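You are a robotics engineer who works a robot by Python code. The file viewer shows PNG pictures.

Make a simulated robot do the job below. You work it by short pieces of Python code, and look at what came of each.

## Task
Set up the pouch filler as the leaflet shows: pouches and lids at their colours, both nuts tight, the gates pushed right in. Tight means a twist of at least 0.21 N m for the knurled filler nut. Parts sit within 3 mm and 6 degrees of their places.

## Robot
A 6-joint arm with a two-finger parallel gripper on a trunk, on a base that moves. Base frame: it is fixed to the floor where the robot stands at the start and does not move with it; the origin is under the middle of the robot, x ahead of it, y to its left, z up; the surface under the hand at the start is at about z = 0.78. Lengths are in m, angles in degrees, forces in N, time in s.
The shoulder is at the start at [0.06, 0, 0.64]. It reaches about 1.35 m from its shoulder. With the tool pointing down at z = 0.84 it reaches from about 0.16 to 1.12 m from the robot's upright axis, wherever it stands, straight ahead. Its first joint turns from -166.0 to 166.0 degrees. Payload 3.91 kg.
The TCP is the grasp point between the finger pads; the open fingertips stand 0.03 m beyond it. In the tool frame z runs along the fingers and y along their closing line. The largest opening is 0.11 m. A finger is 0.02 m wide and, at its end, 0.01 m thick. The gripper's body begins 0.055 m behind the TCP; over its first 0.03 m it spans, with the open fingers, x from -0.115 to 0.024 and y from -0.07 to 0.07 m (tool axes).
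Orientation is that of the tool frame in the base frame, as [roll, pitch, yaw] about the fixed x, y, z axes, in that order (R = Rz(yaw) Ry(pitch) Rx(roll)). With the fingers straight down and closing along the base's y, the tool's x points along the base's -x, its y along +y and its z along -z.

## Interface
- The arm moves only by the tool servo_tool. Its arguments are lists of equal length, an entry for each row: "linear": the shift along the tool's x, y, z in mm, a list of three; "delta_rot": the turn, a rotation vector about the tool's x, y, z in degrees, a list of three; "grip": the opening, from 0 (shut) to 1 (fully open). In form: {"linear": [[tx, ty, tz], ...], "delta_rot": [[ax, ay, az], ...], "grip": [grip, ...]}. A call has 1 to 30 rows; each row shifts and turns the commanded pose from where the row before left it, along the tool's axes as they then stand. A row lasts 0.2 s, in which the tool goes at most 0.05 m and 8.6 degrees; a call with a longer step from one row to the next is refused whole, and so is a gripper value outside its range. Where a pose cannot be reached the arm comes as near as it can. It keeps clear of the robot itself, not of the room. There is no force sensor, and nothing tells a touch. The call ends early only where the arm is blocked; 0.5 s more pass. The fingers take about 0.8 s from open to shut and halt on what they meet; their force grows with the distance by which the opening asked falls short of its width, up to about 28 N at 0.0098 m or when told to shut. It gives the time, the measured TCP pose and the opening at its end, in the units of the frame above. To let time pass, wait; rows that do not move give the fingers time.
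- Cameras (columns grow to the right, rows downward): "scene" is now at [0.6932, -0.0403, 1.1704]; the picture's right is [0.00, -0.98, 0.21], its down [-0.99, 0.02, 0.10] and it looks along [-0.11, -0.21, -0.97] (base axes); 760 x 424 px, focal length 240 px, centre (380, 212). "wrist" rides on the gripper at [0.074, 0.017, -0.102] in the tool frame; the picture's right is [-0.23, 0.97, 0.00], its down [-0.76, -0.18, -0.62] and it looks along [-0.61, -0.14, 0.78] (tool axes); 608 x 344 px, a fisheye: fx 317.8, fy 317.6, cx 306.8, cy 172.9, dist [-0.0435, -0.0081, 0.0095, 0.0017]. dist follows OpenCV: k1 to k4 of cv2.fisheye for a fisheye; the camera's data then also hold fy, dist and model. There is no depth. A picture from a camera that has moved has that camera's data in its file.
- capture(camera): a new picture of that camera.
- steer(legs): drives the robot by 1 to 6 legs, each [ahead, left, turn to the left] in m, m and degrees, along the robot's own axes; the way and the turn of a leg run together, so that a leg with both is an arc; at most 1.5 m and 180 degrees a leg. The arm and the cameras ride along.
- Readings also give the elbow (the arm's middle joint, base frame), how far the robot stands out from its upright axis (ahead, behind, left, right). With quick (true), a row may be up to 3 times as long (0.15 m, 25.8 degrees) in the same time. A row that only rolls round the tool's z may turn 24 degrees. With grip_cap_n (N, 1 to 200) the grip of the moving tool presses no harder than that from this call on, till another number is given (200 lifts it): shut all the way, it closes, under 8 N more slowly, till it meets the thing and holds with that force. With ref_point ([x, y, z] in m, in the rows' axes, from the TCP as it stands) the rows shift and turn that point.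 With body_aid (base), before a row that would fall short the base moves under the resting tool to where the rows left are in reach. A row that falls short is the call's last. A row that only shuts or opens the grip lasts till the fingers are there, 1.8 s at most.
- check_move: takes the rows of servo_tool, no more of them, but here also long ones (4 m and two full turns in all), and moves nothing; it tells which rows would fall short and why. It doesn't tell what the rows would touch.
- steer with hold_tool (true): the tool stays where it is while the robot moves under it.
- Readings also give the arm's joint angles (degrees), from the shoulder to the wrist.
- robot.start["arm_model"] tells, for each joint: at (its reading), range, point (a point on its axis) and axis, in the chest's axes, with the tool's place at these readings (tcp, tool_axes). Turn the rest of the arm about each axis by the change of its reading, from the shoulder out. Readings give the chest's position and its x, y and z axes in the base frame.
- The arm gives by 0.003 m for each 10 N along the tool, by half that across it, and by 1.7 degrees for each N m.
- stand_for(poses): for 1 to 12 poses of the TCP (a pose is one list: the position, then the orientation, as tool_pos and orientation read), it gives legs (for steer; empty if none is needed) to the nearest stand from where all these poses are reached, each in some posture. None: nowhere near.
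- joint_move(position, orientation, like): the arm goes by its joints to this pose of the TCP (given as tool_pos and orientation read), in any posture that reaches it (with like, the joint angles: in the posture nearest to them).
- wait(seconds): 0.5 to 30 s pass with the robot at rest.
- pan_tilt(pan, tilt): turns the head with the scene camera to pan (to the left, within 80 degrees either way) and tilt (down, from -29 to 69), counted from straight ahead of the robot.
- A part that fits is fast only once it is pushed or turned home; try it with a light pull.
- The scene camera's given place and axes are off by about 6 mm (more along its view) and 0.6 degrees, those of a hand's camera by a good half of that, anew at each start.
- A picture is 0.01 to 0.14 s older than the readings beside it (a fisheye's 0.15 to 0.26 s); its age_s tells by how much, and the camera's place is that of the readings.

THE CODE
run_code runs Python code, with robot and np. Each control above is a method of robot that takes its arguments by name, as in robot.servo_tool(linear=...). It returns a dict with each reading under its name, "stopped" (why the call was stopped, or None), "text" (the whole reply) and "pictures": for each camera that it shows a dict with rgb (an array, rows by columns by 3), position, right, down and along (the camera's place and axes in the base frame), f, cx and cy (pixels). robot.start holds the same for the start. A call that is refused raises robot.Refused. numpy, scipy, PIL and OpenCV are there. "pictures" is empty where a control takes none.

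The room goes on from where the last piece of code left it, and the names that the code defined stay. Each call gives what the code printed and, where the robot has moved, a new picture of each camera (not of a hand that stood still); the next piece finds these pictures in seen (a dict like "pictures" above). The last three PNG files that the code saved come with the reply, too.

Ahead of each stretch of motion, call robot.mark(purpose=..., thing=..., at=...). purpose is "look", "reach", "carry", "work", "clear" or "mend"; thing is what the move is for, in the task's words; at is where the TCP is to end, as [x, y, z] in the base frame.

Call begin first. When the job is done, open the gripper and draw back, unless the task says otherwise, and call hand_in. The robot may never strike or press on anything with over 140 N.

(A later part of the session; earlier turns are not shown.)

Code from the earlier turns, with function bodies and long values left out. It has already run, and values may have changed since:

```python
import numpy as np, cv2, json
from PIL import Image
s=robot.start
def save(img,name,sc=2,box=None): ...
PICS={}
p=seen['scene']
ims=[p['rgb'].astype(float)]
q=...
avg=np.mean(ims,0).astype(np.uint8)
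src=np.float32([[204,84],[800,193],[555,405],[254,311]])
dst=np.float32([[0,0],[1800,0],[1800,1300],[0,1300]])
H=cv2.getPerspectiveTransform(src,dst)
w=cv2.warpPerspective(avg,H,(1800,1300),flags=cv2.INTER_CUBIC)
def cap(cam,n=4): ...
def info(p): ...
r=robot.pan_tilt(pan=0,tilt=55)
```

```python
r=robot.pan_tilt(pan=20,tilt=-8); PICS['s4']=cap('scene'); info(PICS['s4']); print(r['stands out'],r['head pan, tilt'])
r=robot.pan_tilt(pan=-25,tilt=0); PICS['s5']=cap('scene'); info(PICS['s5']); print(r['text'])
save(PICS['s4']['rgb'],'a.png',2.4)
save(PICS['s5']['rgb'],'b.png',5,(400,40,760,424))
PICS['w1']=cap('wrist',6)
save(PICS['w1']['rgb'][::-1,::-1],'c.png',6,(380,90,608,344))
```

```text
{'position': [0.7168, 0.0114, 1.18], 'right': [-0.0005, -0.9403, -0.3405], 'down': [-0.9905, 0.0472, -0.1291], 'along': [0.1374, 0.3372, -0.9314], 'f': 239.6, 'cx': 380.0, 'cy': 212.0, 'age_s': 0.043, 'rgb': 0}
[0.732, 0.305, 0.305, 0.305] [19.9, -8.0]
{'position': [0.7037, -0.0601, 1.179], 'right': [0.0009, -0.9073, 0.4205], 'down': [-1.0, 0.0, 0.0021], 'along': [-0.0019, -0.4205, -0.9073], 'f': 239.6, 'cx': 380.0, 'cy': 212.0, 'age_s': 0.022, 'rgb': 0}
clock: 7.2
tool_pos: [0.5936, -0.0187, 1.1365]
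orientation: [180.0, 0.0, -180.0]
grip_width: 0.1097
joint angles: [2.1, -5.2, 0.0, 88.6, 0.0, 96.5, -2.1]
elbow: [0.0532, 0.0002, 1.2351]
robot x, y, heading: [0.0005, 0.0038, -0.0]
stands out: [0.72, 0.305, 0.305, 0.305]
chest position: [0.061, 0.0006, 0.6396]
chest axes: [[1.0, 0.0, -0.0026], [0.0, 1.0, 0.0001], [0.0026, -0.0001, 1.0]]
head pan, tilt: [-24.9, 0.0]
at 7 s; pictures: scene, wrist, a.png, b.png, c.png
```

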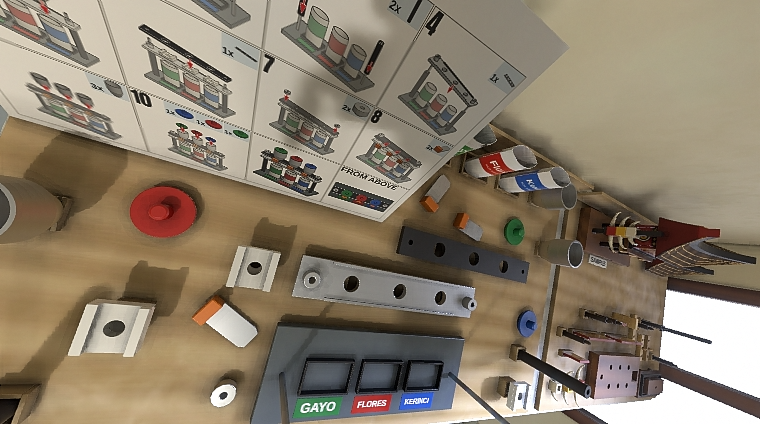

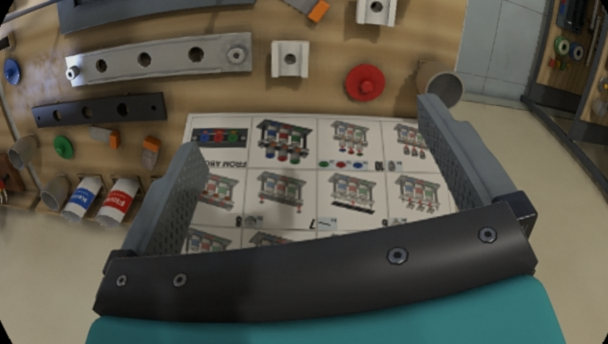

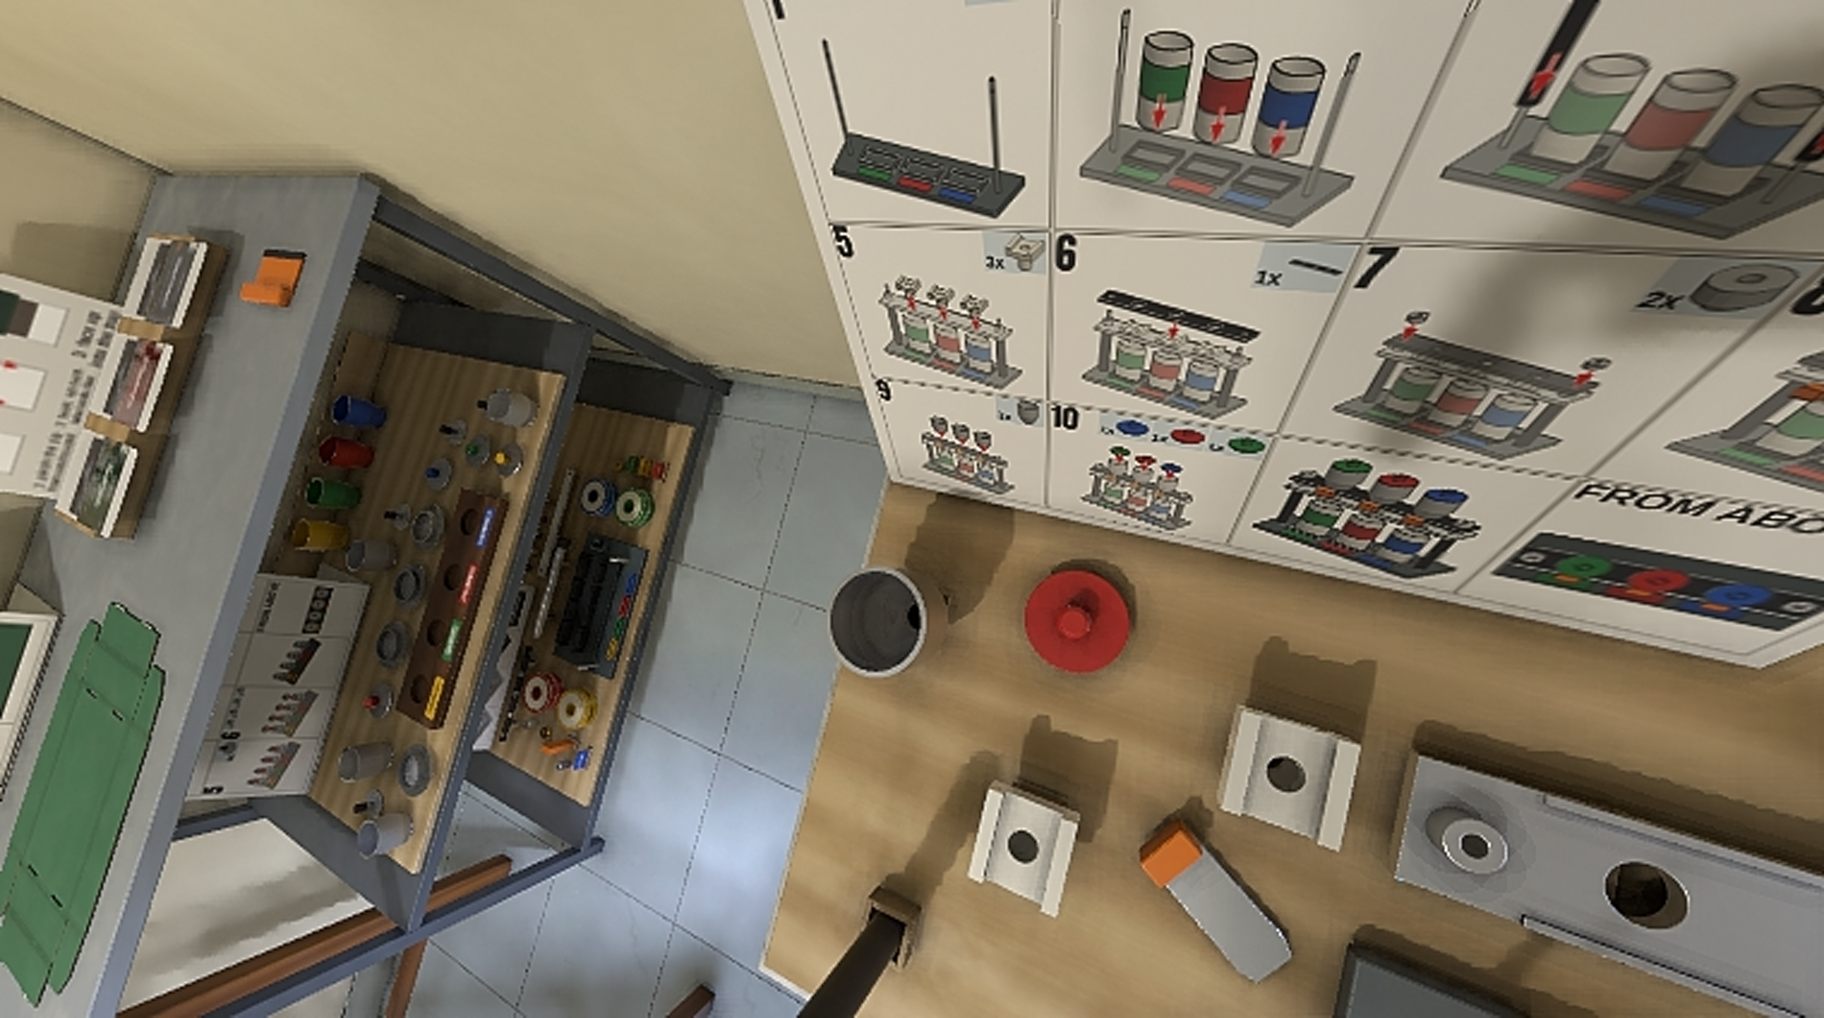

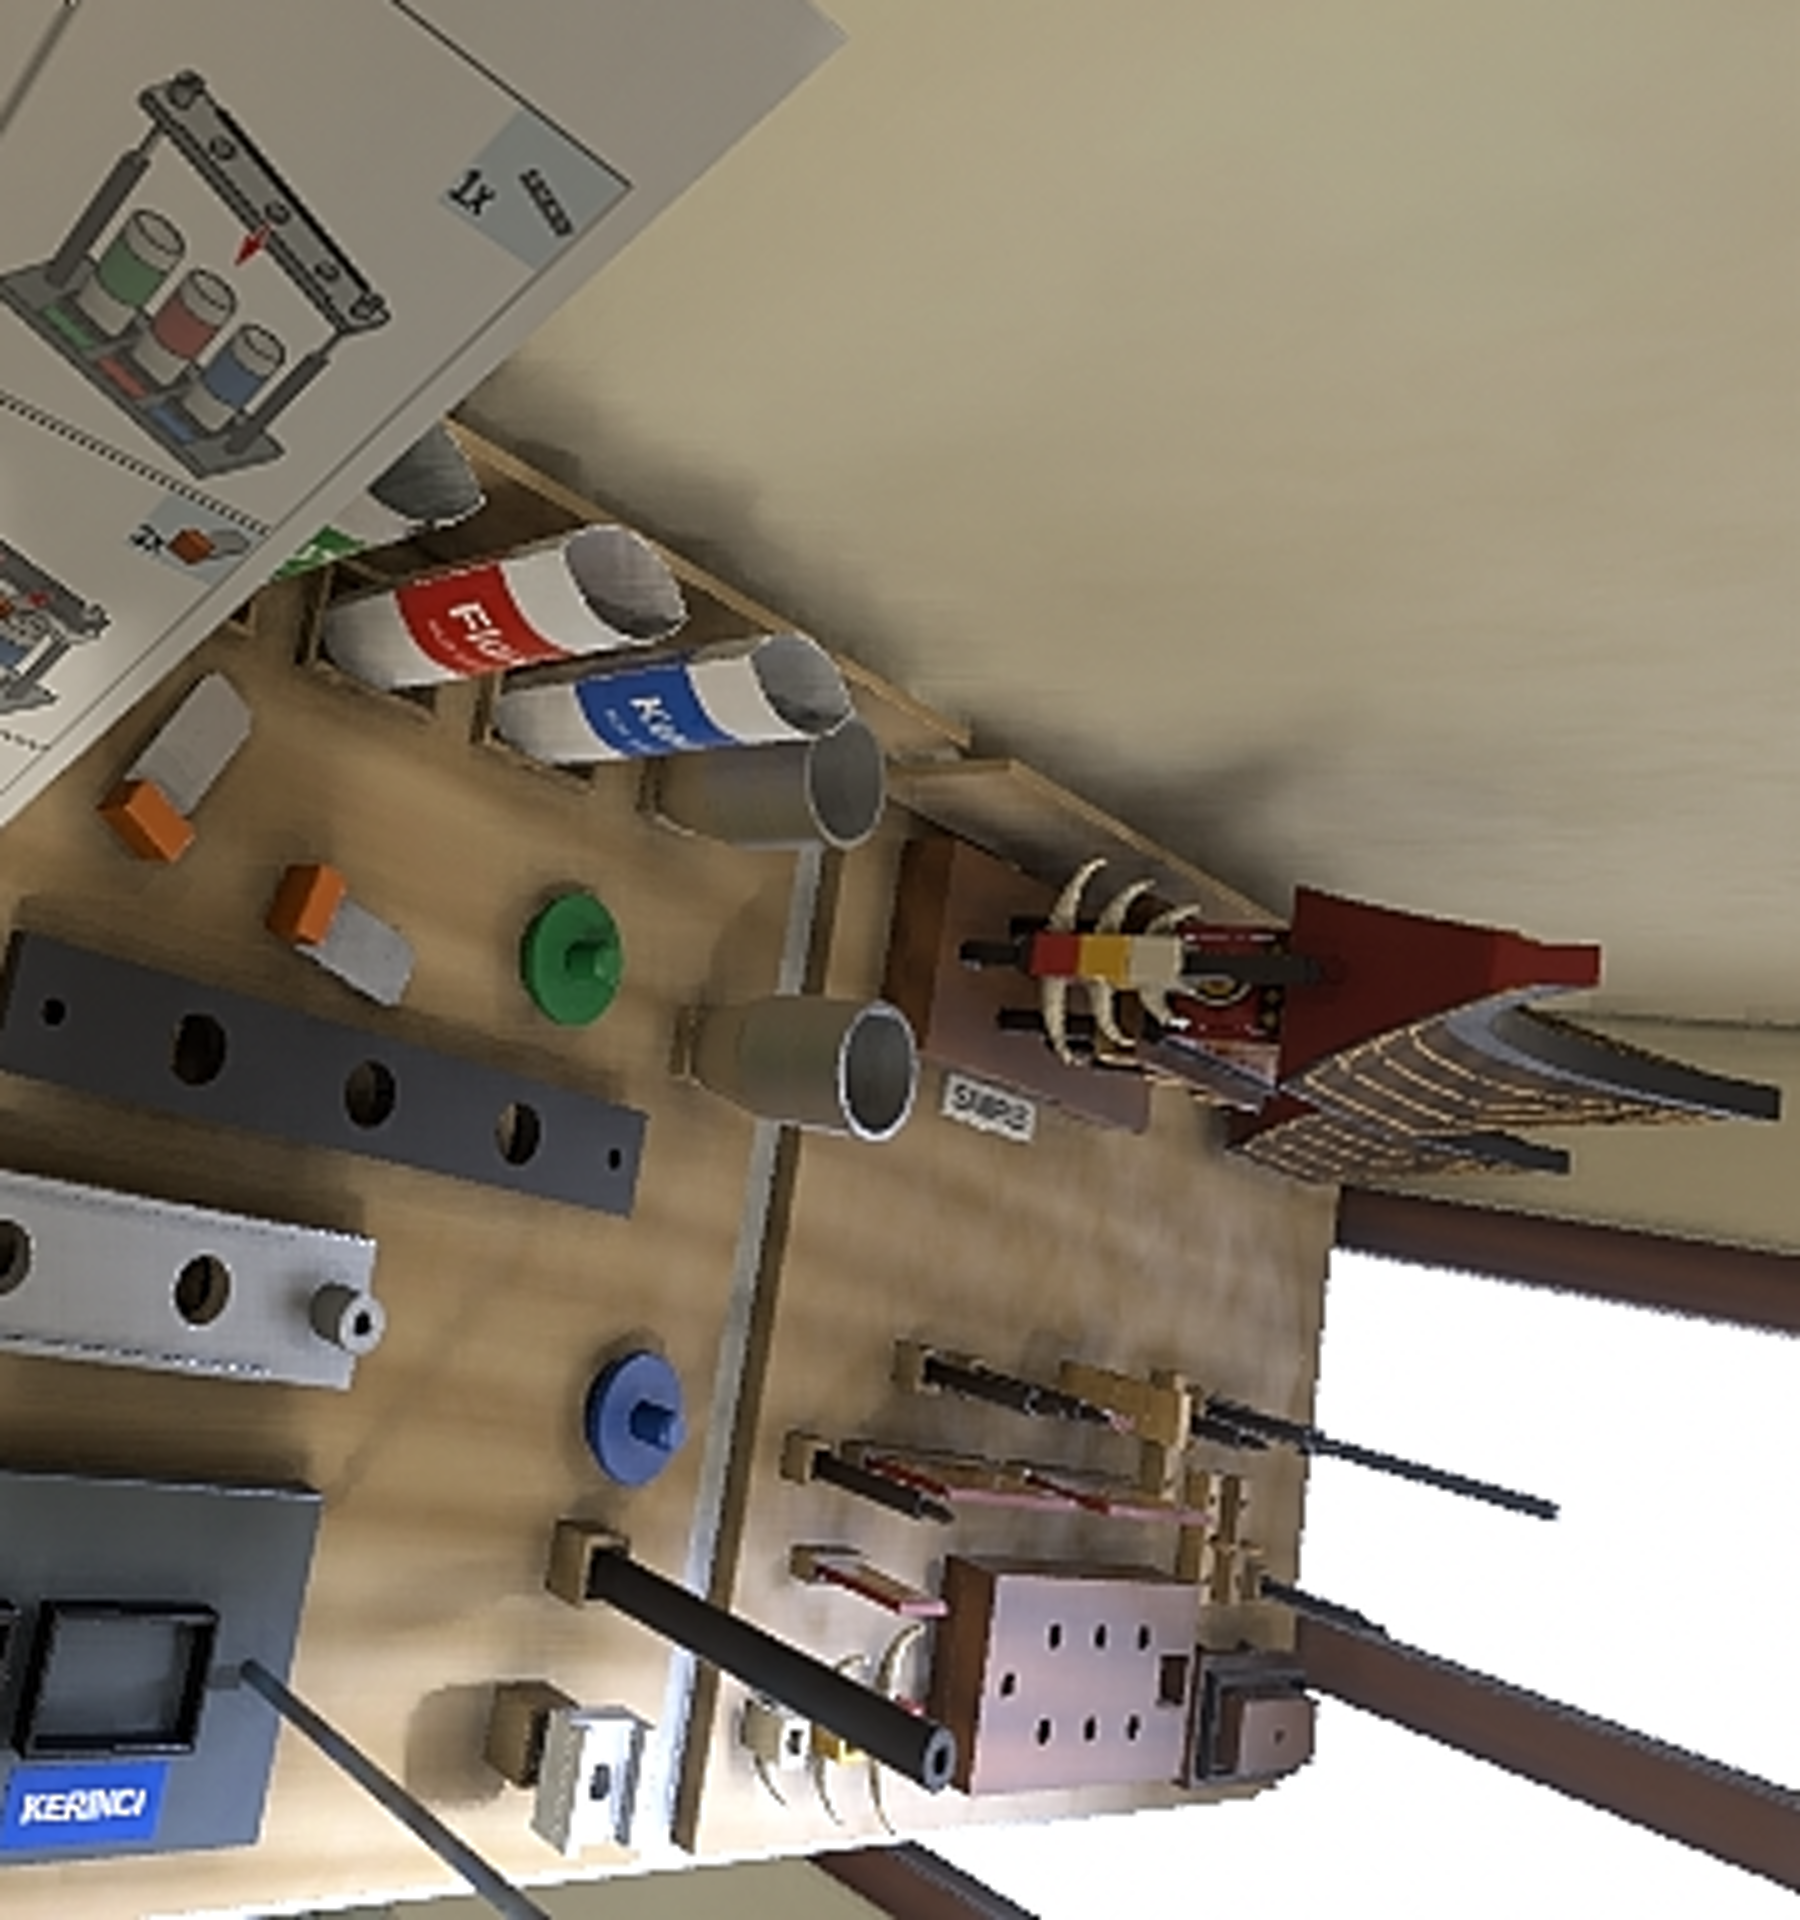

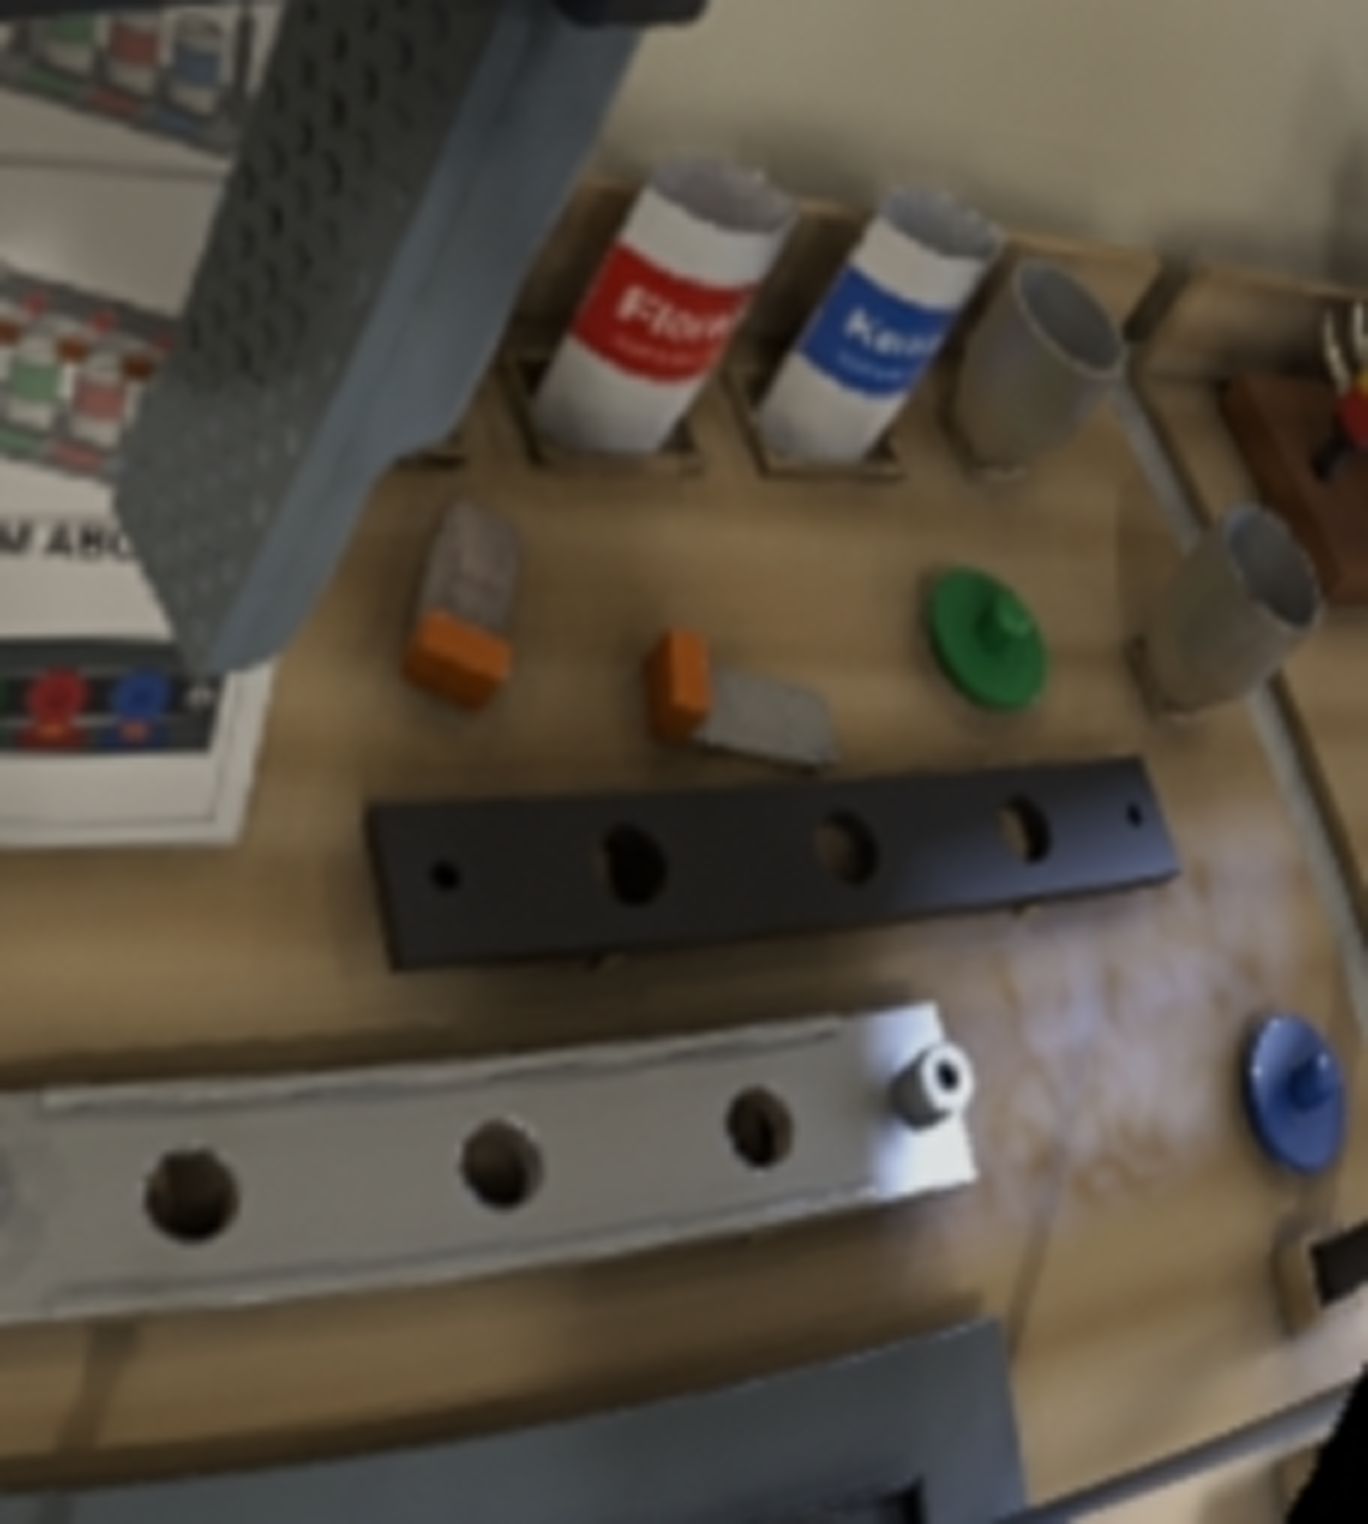

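```python
from scipy.spatial.transform import Rotation as Rot
from scipy.optimize import least_squares
def camR(p):
    R=np.array([p['right'],p['down'],p['along']],float).T
    u,_,vt=np.linalg.svd(R); return u@vt
def proj(p,X):
    X=np.asarray(X,float); c=(X-p['position'])@camR(p)
    if p.get('model')=='fisheye':
        r=np.hypot(c[...,0],c[...,1])+1e-12; th=np.arctan2(r,c[...,2]); k=p['dist']
        td=th*(1+k[0]*th**2+k[1]*th**4+k[2]*th**6+k[3]*th**8)
        return np.stack([p['cx']+p['f']*td*c[...,0]/r,p['cy']+p['fy']*td*c[...,1]/r],-1)
    z=np.where(c[...,2]>1e-4,c[...,2],1e-4)
    return np.stack([p['cx']+p['f']*c[...,0]/z,p['cy']+p['f']*c[...,1]/z],-1)
def ray(p,uv):
    uv=np.asarray(uv,float)
    if p.get('model')=='fisheye':
        x=(uv[...,0]-p['cx'])/p['f']; y=(uv[...,1]-p['cy'])/p['fy']; td=np.hypot(x,y)+1e-12; th=td.copy(); k=p['dist']
        for i in range(12):
            th=th-(th*(1+k[0]*th**2+k[1]*th**4+k[2]*th**6+k[3]*th**8)-td)/(1+3*k[0]*th**2+5*k[1]*th**4+7*k[2]*th**6+9*k[3]*th**8)
        d=np.stack([np.sin(th)*x/td,np.sin(th)*y/td,np.cos(th)],-1)
    else:
        d=np.stack([(uv[...,0]-p['cx'])/p['f'],(uv[...,1]-p['cy'])/p['f'],np.ones(uv.shape[:-1])],-1)
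        d/=np.linalg.norm(d,axis=-1,keepdims=True)
    return d@camR(p).T
def onz(p,uv,z):
    d=ray(p,uv); t=(z-p['position'][2])/d[...,2]
    return p['position']+d*t[...,None]
def tri(obs):
    A=np.zeros((3,3)); b=np.zeros(3)
    for p,uv in obs:
        d=ray(p,uv); M=np.eye(3)-np.outer(d,d); A+=M; b+=M@p['position']
    X=np.linalg.solve(A,b)
    return X,[np.round(proj(p,X)-np.array(uv),1).tolist() for p,uv in obs]
def ortho(p,z,x0,x1,y0,y1,res=0.001,grid=0.05,name=None):
    # picture: up=+x, left=+y
    xs=np.arange(x1,x0,-res); ys=np.arange(y1,y0,-res)
    X,Y=np.meshgrid(xs,ys,indexing='ij'); P=np.stack([X,Y,np.full_like(X,z)],-1)
    uv=proj(p,P).astype(np.float32)
    im=cv2.remap(p['rgb'],uv[...,0],uv[...,1],cv2.INTER_CUBIC)
    if grid:
        ov=im.copy()
        for x in np.arange(np.ceil(x0/grid)*grid,x1,grid):
            r_=int(round((x1-x)/res)); cv2.line(ov,(0,r_),(im.shape[1],r_),(0,255,255),1); cv2.putText(im,'%.3f'%x,(2,r_-2),0,0.45,(255,255,0),1);cv2.putText(ov,'%.3f'%x,(2,r_-2),0,0.45,(255,255,0),1)
        for y in np.arange(np.ceil(y0/grid)*grid,y1,grid):
            c_=int(round((y1-y)/res)); cv2.line(ov,(c_,0),(c_,im.shape[0]),(0,255,255),1); cv2.putText(im,'%.3f'%y,(c_+2,12),0,0.45,(255,255,0),1);cv2.putText(ov,'%.3f'%y,(c_+2,12),0,0.45,(255,255,0),1)
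        im=cv2.addWeighted(im,0.7,ov,0.3,0)
    if name: Image.fromarray(im).save(name)
    return im
ortho(PICS['s0'],0.78,0.35,1.1,-0.75,0.4,0.00065,name='a.png')
ortho(PICS['w1'],0.78,0.35,1.1,-0.75,0.4,0.00065,name='b.png')
```

```text
at 7 s; pictures: a.png, b.png
```

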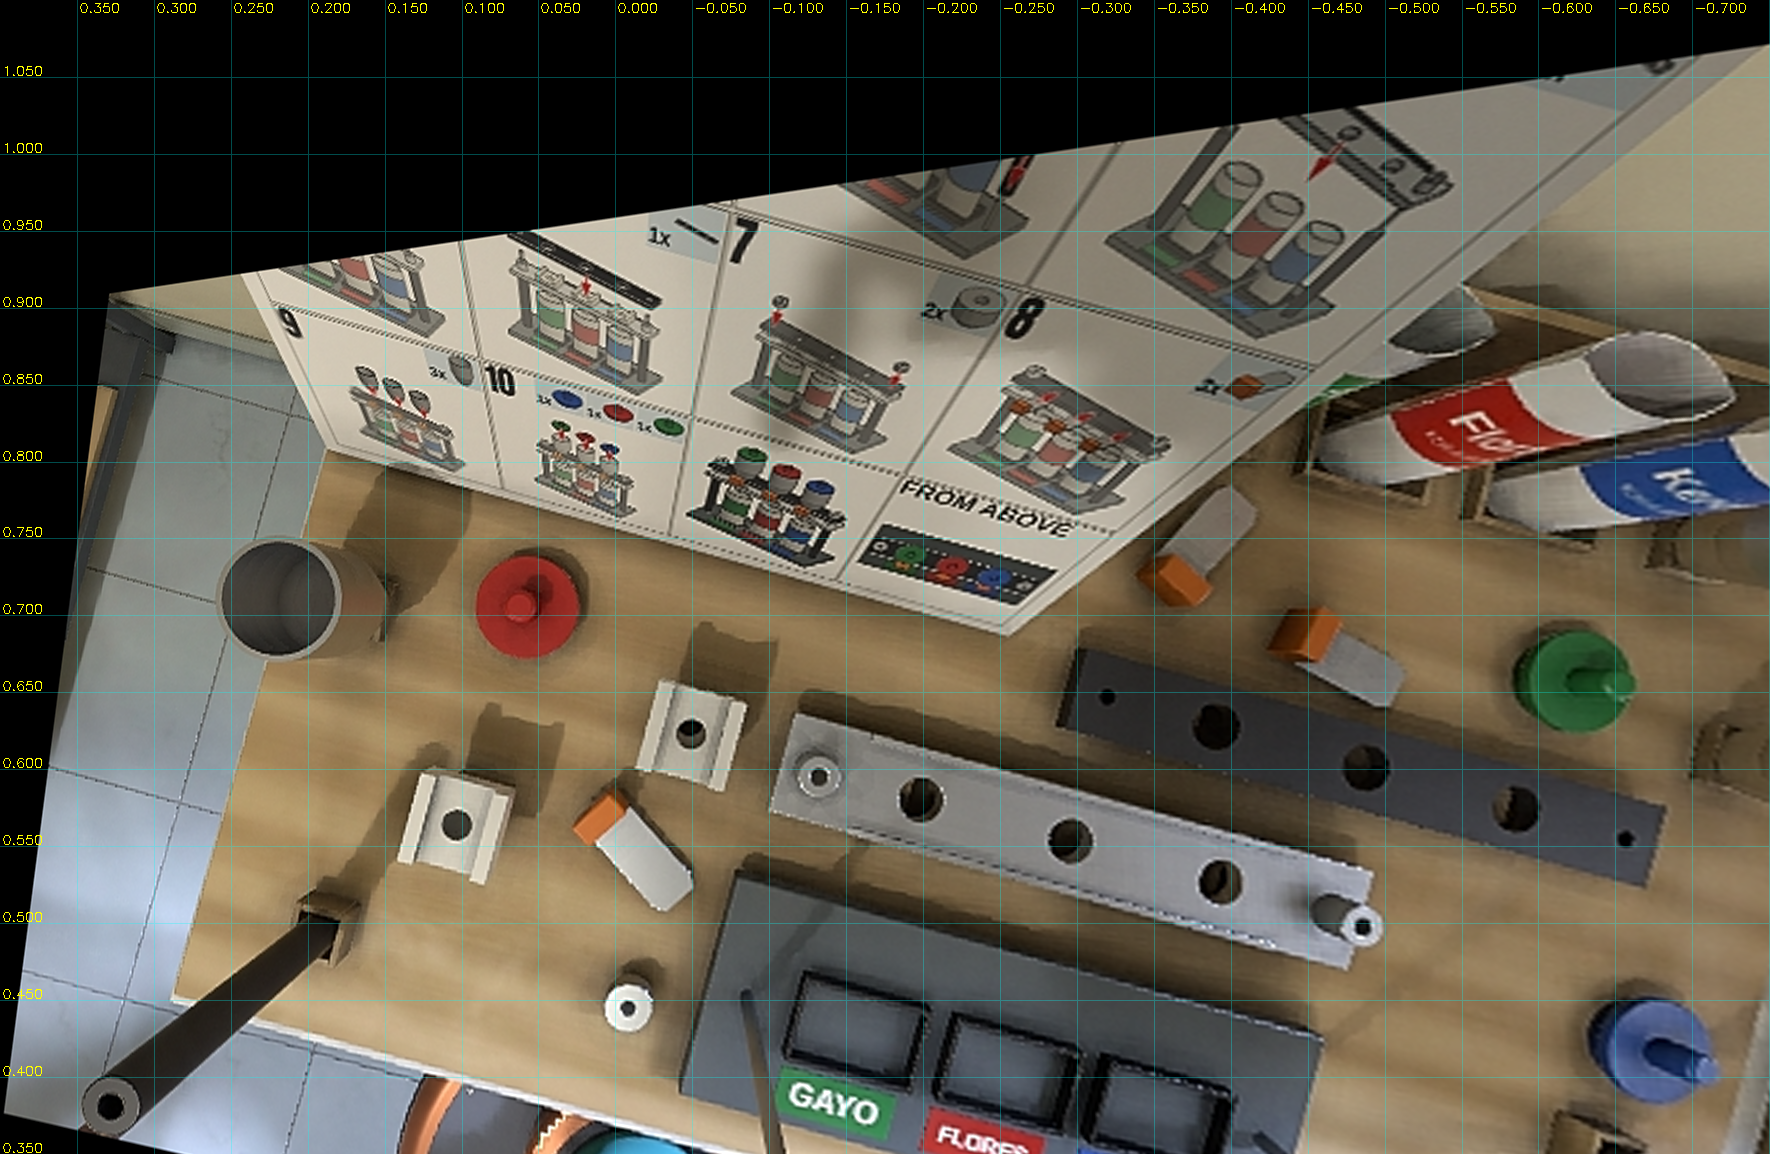

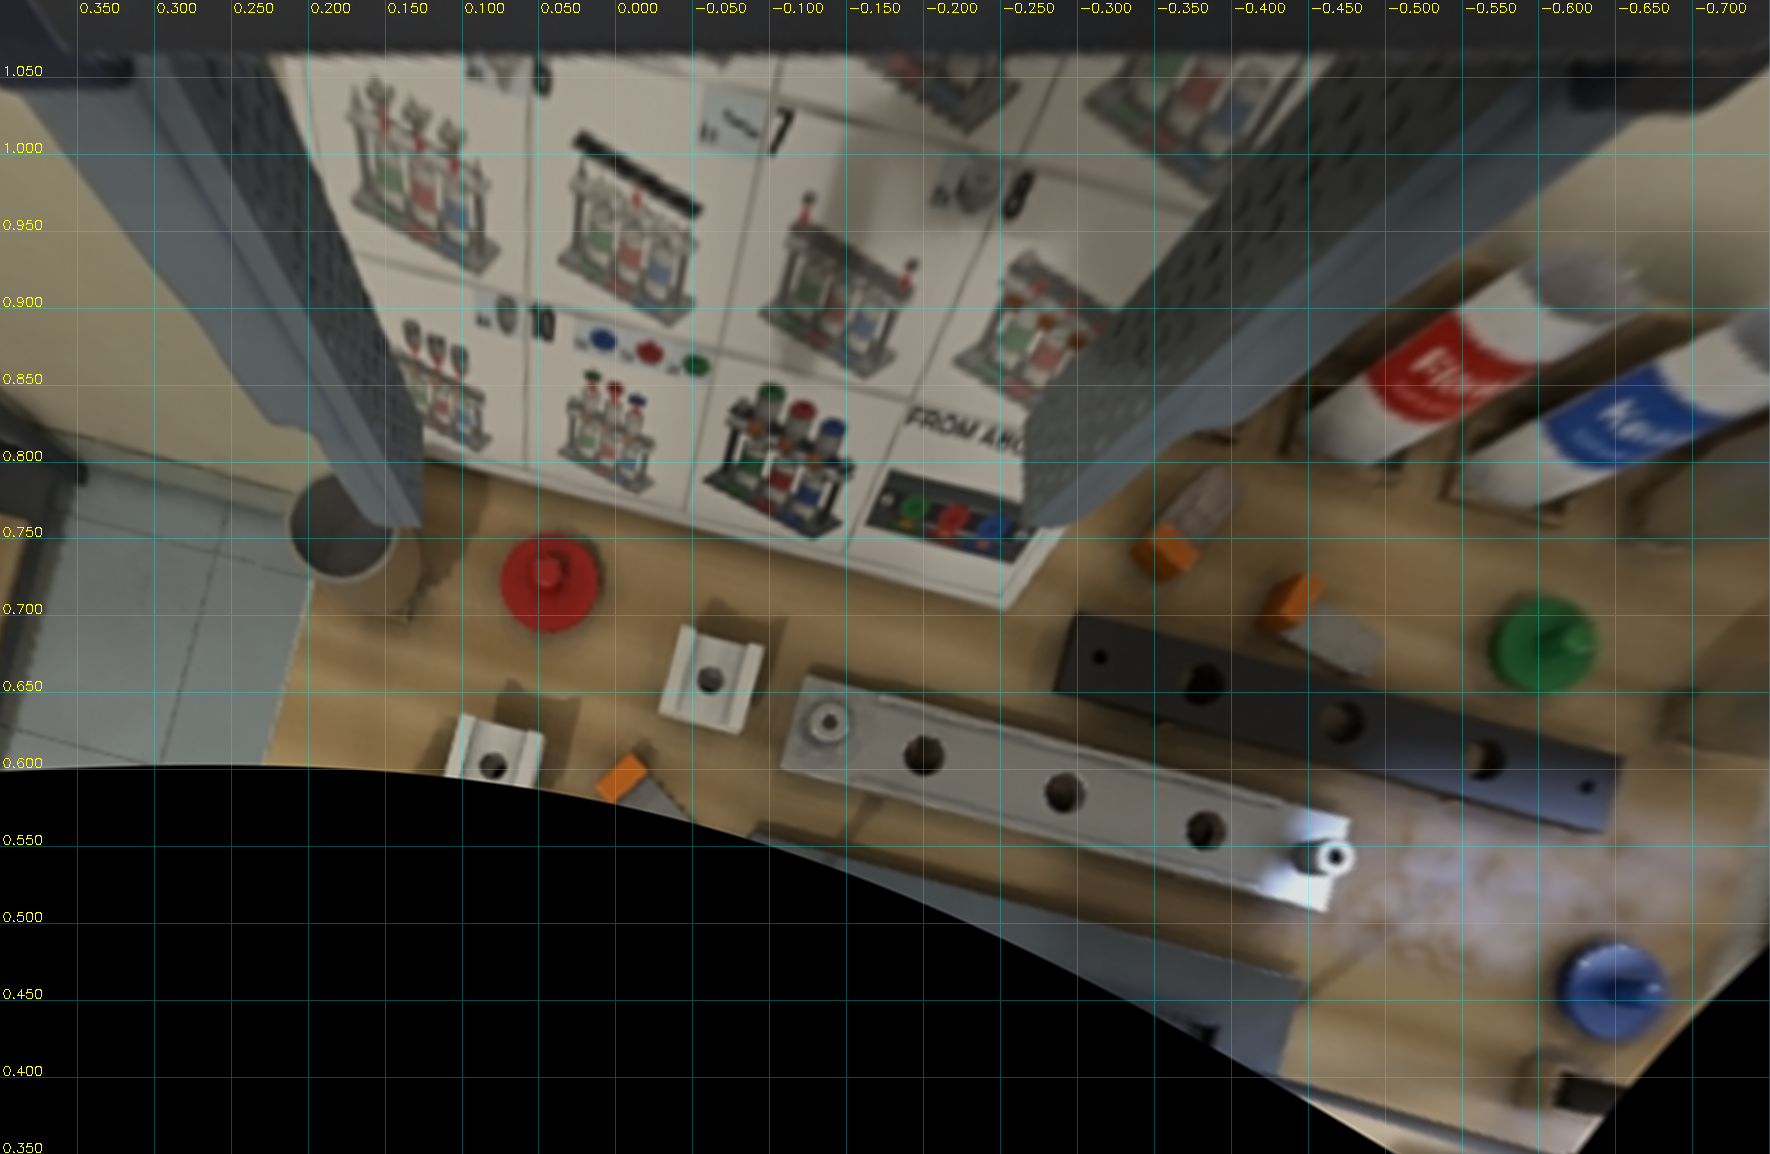

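```python
import time, os
print(os.cpu_count())
A=[];b=[]
for k in ['s0','s1','s2','s3','s4','s5']:
    p=PICS[k]; A.append(np.hstack([np.eye(3),camR(p)])); b.append(p['position'])
x,res,_,_=np.linalg.lstsq(np.vstack(A),np.concatenate(b),rcond=None); print(x.round(4),res)
s0,s3,s4,s5,w1,s1,s2=[PICS[k] for k in ['s0','s3','s4','s5','w1','s1','s2']]
def f24(x,y): return ((x+0.5)/2.4-0.5,(y+0.5)/2.4-0.5)
def fw(x,y): return (607-((x+0.5)/3-0.5),343-((y+0.5)/3-0.5))
print('rail L boss',tri([(s0,f24(923,587)),(s3,f24(882,232)),(s4,f24(1473,846)),(s2,f24(531,763)),(w1,fw(1114,865))]))
print('rail R boss',tri([(s0,f24(1321,677)),(s3,f24(1281,344)),(s2,f24(962,790)),(w1,fw(1611,809))]))
print('plate L hole',tri([(s0,f24(1160,509)),(s3,f24(1153,144)),(s2,f24(816,647)),(w1,fw(1362,708))]))
print('plate R hole',tri([(s0,f24(1485,602)),(s3,f24(1464,271)),(s2,f24(1074,702)),(w1,fw(1707,678))]))
print('spout A',tri([(s0,f24(804,552)),(s3,f24(740,181)),(s4,f24(1286,774)),(w1,fw(954,855))]))
print('leaflet br',tri([(s0,f24(1087,456)),(s3,f24(1076,69)),(s4,f24(1762,667)),(s2,f24(742,597)),(w1,fw(1257,692))]))
print('leaflet tr',tri([(s2,f24(1106,254)),(s5,(569,47.5))]))
print('leaflet tl',tri([(s1,(204,84)),(s4,f24(745,0))]))
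print('spacer L top',tri([(s0,f24(155,986)),(s3,f24(174,574))]))
print('spacer R top',tri([(s0,f24(1682,944)),(s3,f24(1511,556)),(s2,f24(1201,965))]))
print('nut',tri([(s0,f24(749,808)),(s3,f24(722,469)),(s5,(222,395))]))
print('hopper L top',tri([(s0,f24(314,414)),(s4,f24(877,621)),(w1,fw(490,760))]))
print('hopper R top',tri([(s0,f24(1683,557)),(s3,f24(1682,211)),(s2,f24(1174,657)),(w1,fw(1772,560))]))
print('red pouch top',tri([(s0,f24(1540,259)),(s2,f24(1064,452)),(w1,fw(1500,367))]))
```

```text
2
[ 0.6788 -0.0197  1.2661  0.     -0.025   0.0959] [9.5928137e-08]
rail L boss (array([ 0.61563507, -0.11262107,  0.86537504]), [[0.6, 0.5], [-0.2, 5.1], [-7.5, -4.0], [5.8, 0.3], [2.0, 3.8]])
rail R boss (array([ 0.54187809, -0.38260238,  0.86482518]), [[-1.8, -0.6], [-2.4, 3.0], [1.4, -1.2], [-0.3, 2.0]])
plate L hole (array([ 0.6546462 , -0.27043745,  0.84485064]), [[-1.3, -0.2], [-2.2, 4.4], [2.4, -1.2], [0.9, 1.8]])
plate R hole (array([ 0.58056807, -0.53646758,  0.85282033]), [[-2.4, -0.2], [-3.3, 2.6], [1.3, -0.8], [-0.4, 2.1]])
spout A (array([ 0.63716275, -0.05010756,  0.86386796]), [[2.3, 0.8], [2.9, 6.7], [-4.6, -3.7], [1.8, 3.3]])
leaflet br (array([ 0.68697451, -0.22366183,  0.83706917]), [[-0.6, 0.8], [-0.9, 5.3], [-11.0, -2.0], [4.0, 0.3], [0.9, 4.0]])
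leaflet tr (array([ 0.81219019, -0.23952027,  1.08784483]), [[0.1, 0.3], [-0.1, -0.4]])
leaflet tl (array([0.8739642 , 0.09063966, 1.08953656]), [[2.8, 30.0], [-9.2, -41.2]])
spacer L top (array([0.54553591, 0.1328294 , 0.98514825]), [[3.0, -1.3], [-2.5, 0.8]])
spacer R top (array([ 0.44365754, -0.47696703,  0.99171539]), [[-0.7, -0.4], [-0.4, -0.6], [0.9, 0.8]])
nut (array([ 0.51134597, -0.01698604,  0.88377119]), [[0.2, -0.5], [-1.4, -0.2], [1.4, 0.7]])
hopper L top (array([0.70173337, 0.13611118, 0.89526854]), [[9.1, 5.1], [-1.1, -1.3], [3.2, 2.7]])
hopper R top (array([ 0.61985587, -0.62087147,  0.90397356]), [[-5.3, 0.2], [-5.8, 3.5], [0.4, -0.7], [-1.4, 4.2]])
red pouch top (array([ 0.79188983, -0.43036037,  0.92672102]), [[-4.5, 1.6], [1.0, 0.0], [-0.3, 1.3]])
at 7 s; pictures: none, as the robot has not moved
```

```python
sift=cv2.SIFT_create(nfeatures=6000,contrastThreshold=0.015)
def virt(p,Rv,f=420,W=1700,H=1300):
    u,v=np.meshgrid(np.arange(W),np.arange(H))
    d=np.stack([(u-W/2)/f,(v-H/2)/f,np.ones_like(u,float)],-1)@Rv.T
    uv=proj(p,p['position']+d).astype(np.float32)
    g=cv2.cvtColor(p['rgb'],cv2.COLOR_RGB2GRAY)
    h,w=g.shape
    m=((uv[...,0]>4)&(uv[...,0]<w-5)&(uv[...,1]>4)&(uv[...,1]<h-5)&((d@camR(p)[:,2])>0.05)).astype(np.uint8)
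    return cv2.remap(g,uv[...,0],uv[...,1],cv2.INTER_CUBIC),m,uv
Rv=np.array([[0,-1,0],[-1,0,0],[0,0,-1.]]).T
Rv=Rot.from_euler('x',-15,degrees=True).as_matrix()@Rv
def feats(p):
    g,m,uv=virt(p,Rv)
    kp,de=sift.detectAndCompute(g,m)
    xy=np.float32([k.pt for k in kp])-0.25
    o=np.stack([cv2.remap(uv[...,i],xy[:,0:1].copy(),xy[:,1:2].copy(),cv2.INTER_LINEAR)[:,0] for i in (0,1)],-1)
    return o,de,xy
names=['s0','s1','s2','s3','s4','s5','w1']
F={k:feats(PICS[k]) for k in names}
bf=cv2.BFMatcher()
M={}
for i,a in enumerate(names):
    for b_ in names[i+1:]:
        mm=bf.knnMatch(F[a][1],F[b_][1],k=2)
        g=[(m.queryIdx,m.trainIdx) for m,n in mm if m.distance<0.7*n.distance]
        if len(g)<12: continue
        g=np.array(g)
        da=ray(PICS[a],F[a][0][g[:,0]]); db=ray(PICS[b_],F[b_][0][g[:,1]])
        Fm,inl=cv2.findFundamentalMat(F[a][2][g[:,0]],F[b_][2][g[:,1]],cv2.FM_RANSAC,1.2,0.999)
        g=g[inl[:,0]>0]
        M[a,b_]=(F[a][0][g[:,0]],F[b_][0][g[:,1]]); print(a,b_,len(g),end='; ')
def corr(p,d):
    R=camR(p); q=dict(p); q['position']=p['position']+R@d[:3]; R2=R@Rot.from_rotvec(d[3:6]).as_matrix()
    q['right'],q['down'],q['along']=R2.T; return q
def epi(pa,pb,ua,ub):
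    da=ray(pa,ua); db=ray(pb,ub); t=pb['position']-pa['position']; t=t/np.linalg.norm(t)
    na=np.cross(t,da); nb=np.cross(t,db)
    e=np.sum(na*db,1); return e/np.sqrt(np.sum(na**2,1)+np.sum(nb**2,1))*300
print()
for k,(ua,ub) in M.items():
    e=epi(PICS[k[0]],PICS[k[1]],ua,ub); print(k,np.round(np.median(e),2),np.round(np.median(abs(e)),2))
```

```text
s0 s1 111; s0 s2 217; s0 s3 128; s0 s4 127; s0 s5 530; s0 w1 33; s1 s2 120; s1 s3 12; s1 s4 221; s1 s5 137; s1 w1 12; s2 s3 69; s2 s4 71; s2 s5 487; s2 w1 17; s3 s4 14; s3 s5 112; s3 w1 44; s4 s5 99; s4 w1 21; s5 w1 22; 
('s0', 's1') 1.06 1.13
('s0', 's2') 0.81 0.81
('s0', 's3') 0.28 0.29
('s0', 's4') 0.41 0.53
('s0', 's5') 0.43 0.43
('s0', 'w1') 2.5 3.13
('s1', 's2') 1.07 1.07
('s1', 's3') 121.87 137.37
('s1', 's4') 0.49 0.49
('s1', 's5') 0.97 0.97
('s1', 'w1') 2.82 29.66
('s2', 's3') 0.68 0.7
('s2', 's4') 0.7 1.41
('s2', 's5') 0.34 0.34
('s2', 'w1') -3.2 37.54
('s3', 's4') 0.28 1.9
('s3', 's5') 0.45 0.45
('s3', 'w1') -47.88 97.9
('s4', 's5') 0.46 1.19
('s4', 'w1') -0.97 1.1
('s5', 'w1') 4.51 4.91
at 7 s; pictures: none, as the robot has not moved
```

```python
def cam_of(p): return 'wrist' if p.get('model')=='fisheye' else 'scene'
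def resid(x,show=False):
    D={'scene':x[:6],'wrist':x[6:12]}; out=[]
    for k,(ua,ub) in M.items():
        if len(ua)<25: continue
        pa=corr(PICS[k[0]],D[cam_of(PICS[k[0]])]); pb=corr(PICS[k[1]],D[cam_of(PICS[k[1]])])
        e=epi(pa,pb,ua,ub); out.append(e)
        if show: print(k,np.round(np.median(e),2),np.round(np.median(abs(e)),2),end='; ')
    pri=np.concatenate([x[:3]/0.006,x[3:6]/0.01,x[6:9]/0.0035,x[9:12]/0.006])*0.3
    return np.concatenate(out+[pri])
so=least_squares(resid,np.zeros(12),loss='soft_l1',f_scale=0.3,x_scale=0.01)
so=least_squares(resid,so.x,loss='cauchy',f_scale=0.3,x_scale=0.01)
print(so.x[:3]*1000,np.degrees(so.x[3:6]),so.x[6:9]*1000,np.degrees(so.x[9:])); resid(so.x,True)
CAL={'scene':so.x[:6],'wrist':so.x[6:]}
def C(p): return corr(p,CAL[cam_of(p)])
s0,s3,s4,s5,w1,s1,s2=[C(PICS[k]) for k in ['s0','s3','s4','s5','w1','s1','s2']]
print()
print('rail L boss',tri([(s0,f24(923,587)),(s3,f24(882,232)),(s4,f24(1473,846)),(s2,f24(531,763)),(w1,fw(1114,865))]))
print('rail R boss',tri([(s0,f24(1321,677)),(s3,f24(1281,344)),(s2,f24(962,790)),(w1,fw(1611,809))]))
print('plate L hole',tri([(s0,f24(1160,509)),(s3,f24(1153,144)),(s2,f24(816,647)),(w1,fw(1362,708))]))
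print('plate R hole',tri([(s0,f24(1485,602)),(s3,f24(1464,271)),(s2,f24(1074,702)),(w1,fw(1707,678))]))
print('spout A',tri([(s0,f24(804,552)),(s3,f24(740,181)),(s4,f24(1286,774)),(w1,fw(954,855))]))
print('leaflet br',tri([(s0,f24(1087,456)),(s3,f24(1076,69)),(s4,f24(1762,667)),(s2,f24(742,597)),(w1,fw(1257,692))]))
print('leaflet tr',tri([(s2,f24(1106,254)),(s5,(569,47.5))]))
print('spacer L top',tri([(s0,f24(155,986)),(s3,f24(174,574))]))
print('spacer R top',tri([(s0,f24(1682,944)),(s3,f24(1511,556)),(s2,f24(1201,965))]))
print('nut',tri([(s0,f24(749,808)),(s3,f24(722,469)),(s5,(222,395))]))
print('hopper L top',tri([(s0,f24(314,414)),(s4,f24(877,621)),(w1,fw(490,760))]))
print('hopper R top',tri([(s0,f24(1683,557)),(s3,f24(1682,211)),(s2,f24(1174,657)),(w1,fw(1772,560))]))
print('red pouch top',tri([(s0,f24(1540,259)),(s2,f24(1064,452)),(w1,fw(1500,367))]))
```

```text
[ 2.55300554 -1.00349157 19.7706571 ] [ 0.57993413  0.02834216 -0.35449783] [ 504.0549298  -144.83048147  226.74898397] [-12.02792944 -58.3445005   -0.88519811]
('s0', 's1') 0.05 0.16; ('s0', 's2') 0.0 0.13; ('s0', 's3') -0.07 0.09; ('s0', 's4') 0.02 0.1; ('s0', 's5') 0.02 0.1; ('s0', 'w1') 0.02 2.44; ('s1', 's2') 0.04 0.11; ('s1', 's4') 0.01 0.15; ('s1', 's5') 0.05 0.14; ('s2', 's3') -0.03 0.09; ('s2', 's4') -0.2 0.39; ('s2', 's5') -0.03 0.1; ('s3', 's5') -0.05 0.08; ('s3', 'w1') 0.0 3.75; ('s4', 's5') -0.04 0.19; 
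rail L boss (array([ 0.57837806, -0.15090965,  0.70407074]), [[-0.8, 3.0], [0.2, 14.9], [-19.4, -4.3], [10.3, -0.9], [8.1, 11.5]])
rail R boss (array([ 0.55040391, -0.18050872,  1.00571712]), [[-41.0, 93.6], [-53.8, 53.6], [-71.5, 132.0], [65.5, 88.6]])
plate L hole (array([ 0.62143894, -0.21723813,  0.90551242]), [[-5.9, 38.0], [-12.8, 33.2], [-18.5, 44.6], [37.7, 44.1]])
plate R hole (array([ 0.6144384 , -0.04853325,  1.12832296]), [[-268.8, 551.5], [-299.8, 155.7], [-4259.4, 6379.5], [69.2, 120.0]])
spout A (array([ 0.62113562, -0.06425766,  0.6748053 ]), [[3.0, -5.2], [6.3, 8.8], [-15.8, -15.1], [-10.3, -1.8]])
leaflet br (array([ 0.66523218, -0.20501211,  0.8573404 ]), [[-3.8, 19.6], [-6.6, 18.4], [17.8, 39.2], [-10.7, 23.4], [32.1, 35.6]])
leaflet tr (array([ 0.83786012, -0.28514747,  1.0535389 ]), [[0.0, 0.2], [-0.0, -0.3]])
spacer L top (array([0.51410734, 0.16175875, 0.92751332]), [[-0.1, 0.1], [0.1, -0.0]])
spacer R top (array([ 0.39092295, -0.5877703 ,  0.92920562]), [[-0.1, -0.1], [-0.3, -0.2], [0.3, 0.3]])
nut (array([ 0.47295366, -0.01972026,  0.80077007]), [[-0.2, -0.1], [-0.3, -0.1], [0.6, 0.2]])
hopper L top (array([0.73237432, 0.23454754, 0.72005966]), [[4.0, -12.2], [-13.0, -16.8], [-37.8, -34.1]])
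hopper R top (array([0.63544218, 0.0496247 , 1.18101233]), [[-212624.4, 145037.6], [-220758.7, 69967.4], [-263663.0, 166509.9], [68.3, 127.5]])
red pouch top (array([ 0.66932528, -0.08252227,  1.14213742]), [[152.8, 374.2], [-436.7, 619.8], [22.7, 39.6]])
at 7 s; pictures: none, as the robot has not moved
```

```python
LM={
'railL':[('s0',f24(923,587)),('s3',f24(882,232)),('s4',f24(1473,846)),('s2',f24(531,763)),('w1',fw(1114,865))],
'railR':[('s0',f24(1321,677)),('s3',f24(1281,344)),('s2',f24(962,790)),('w1',fw(1611,809))],
'plateL':[('s0',f24(1160,509)),('s3',f24(1153,144)),('s2',f24(816,647)),('w1',fw(1362,708))],
'plateR':[('s0',f24(1485,602)),('s3',f24(1464,271)),('s2',f24(1074,702)),('w1',fw(1707,678))],
'spoutA':[('s0',f24(804,552)),('s3',f24(740,181)),('s4',f24(1286,774)),('w1',fw(954,855))],
'spoutB':[('s0',f24(560,654)),('s3',f24(484,301)),('s4',f24(1023,846)),('w1',fw(693,1011))],
'leafbr':[('s0',f24(1087,456)),('s3',f24(1076,69)),('s4',f24(1762,667)),('s2',f24(742,597)),('w1',fw(1257,692))],
'railh1':[('s0',f24(1010,602)),('s3',f24(977,258)),('s4',f24(1647,896)),('s2',f24(653,763)),('w1',fw(1235,867))],
'railh2':[('s0',f24(1128,629)),('s3',f24(1098,292)),('s2',f24(785,772)),('w1',fw(1391,852))],
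'railh3':[('s0',f24(1234,653)),('s3',f24(1201,321)),('s2',f24(889,778)),('w1',fw(1520,833))],
'plateh1':[('s0',f24(1238,531)),('s3',f24(1234,177)),('s2',f24(888,661)),('w1',fw(1456,703))],
'plateh2':[('s0',f24(1336,558)),('s3',f24(1329,215)),('s2',f24(967,678)),('w1',fw(1563,693))],
'redlid':[('s0',f24(619,426)),('s4',f24(1074,622)),('w1',fw(722,769))],
'leaftr':[('s2',f24(1106,254)),('s5',(569,47.5))],
'spacerL':[('s0',f24(155,986)),('s3',f24(174,574))],
'spacerR':[('s0',f24(1682,944)),('s3',f24(1511,556)),('s2',f24(1201,965))],
'nut':[('s0',f24(749,808)),('s3',f24(722,469)),('s5',(222,395))],
'hopR':[('s0',f24(1683,557)),('s3',f24(1682,211)),('s2',f24(1174,657)),('w1',fw(1772,560))],
'redpouch':[('s0',f24(1540,259)),('s2',f24(1064,452)),('w1',fw(1500,367))],
'basebr':[('s0',f24(1292,760)),('s3',f24(1231,430)),('s2',f24(945,877)),('w1',fw(1641,931))],
}
def rob(e,c): return np.sign(e)*c*np.sqrt(np.log1p((e/c)**2))
def resid(x):
    D={'scene':x[:6],'wrist':x[6:12]}; out=[]
    P={k:corr(PICS[k],D[cam_of(PICS[k])]) for k in names}
    for k,(ua,ub) in M.items():
        if len(ua)<25 or 'w1' in k: continue
        out.append(rob(epi(P[k[0]],P[k[1]],ua,ub),0.3)/0.4)
    for n,ob in LM.items():
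        X,_=tri([(P[k],uv) for k,uv in ob])
        for k,uv in ob: out.append(rob(proj(P[k],X)-uv,1.0)/0.5)
    pri=np.concatenate([x[:3]/[0.005,0.005,0.01],x[3:6]/0.008,x[6:9]/0.003,x[9:12]/0.005])
    return np.concatenate(out+[pri])
so=least_squares(resid,np.zeros(12),x_scale=0.01)
print(so.x[:3]*1000,np.degrees(so.x[3:6]),so.x[6:9]*1000,np.degrees(so.x[9:]))
CAL={'scene':so.x[:6],'wrist':so.x[6:]}
TH=np.radians(-14.3)
def toT(X):
    X=np.asarray(X); c,s_=np.cos(TH),np.sin(TH); return np.array([c*X[0]+s_*X[1],-s_*X[0]+c*X[1],X[2]])
for n,ob in LM.items():
    X,e=tri([(C(PICS[k]),uv) for k,uv in ob]); print(n,X.round(4),toT(X).round(4),np.abs(e).max())
```

```text
[ 2.43504971  0.45828992 13.47148139] [ 0.57488441  0.01644801 -0.35556386] [ 0.96788032 -0.63311083  1.42910033] [-0.12351659 -0.03657841 -0.1150508 ]
railL [ 0.616  -0.1195  0.8443] [0.6265 0.0364 0.8443] 0.3
railR [ 0.5418 -0.3989  0.8458] [ 0.6235 -0.2527  0.8458] 0.5
plateL [ 0.657  -0.2787  0.8317] [ 0.7055 -0.1078  0.8317] 0.4
plateR [ 0.5823 -0.5599  0.8317] [ 0.7025 -0.3987  0.8317] 0.1
spoutA [ 0.6385 -0.0528  0.8474] [0.6317 0.1065 0.8474] 0.3
spoutB [0.5909 0.0675 0.8483] [0.5559 0.2113 0.8483] 0.2
leafbr [ 0.6905 -0.2338  0.8159] [ 0.7269 -0.056   0.8159] 1.2
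railh1 [ 0.6007 -0.1784  0.8305] [ 0.6261 -0.0245  0.8305] 0.5
railh2 [ 0.579  -0.2597  0.8306] [ 0.6252 -0.1086  0.8306] 0.2
railh3 [ 0.5573 -0.3421  0.83  ] [ 0.6246 -0.1939  0.83  ] 0.3
plateh1 [ 0.6413 -0.3403  0.8293] [ 0.7055 -0.1714  0.8293] 0.3
plateh2 [ 0.6204 -0.4199  0.8307] [ 0.7048 -0.2537  0.8307] 0.4
redlid [0.7044 0.0391 0.8367] [0.6729 0.2118 0.8367] 0.1
leaftr [ 0.8292 -0.2707  1.0651] [ 0.8703 -0.0575  1.0651] 0.3
spacerL [0.5232 0.1517 0.9462] [0.4695 0.2762 0.9462] 0.2
spacerR [ 0.4064 -0.557   0.9474] [ 0.5314 -0.4393  0.9474] 0.3
nut [ 0.4841 -0.0197  0.8262] [0.474  0.1005 0.8262] 0.6
hopR [ 0.6231 -0.6493  0.8837] [ 0.7642 -0.4753  0.8837] 2.0
redpouch [ 0.7967 -0.436   0.919 ] [ 0.8797 -0.2257  0.919 ] 0.5
basebr [ 0.4679 -0.4046  0.8219] [ 0.5534 -0.2765  0.8219] 0.6
at 7 s; pictures: none, as the robot has not moved
```

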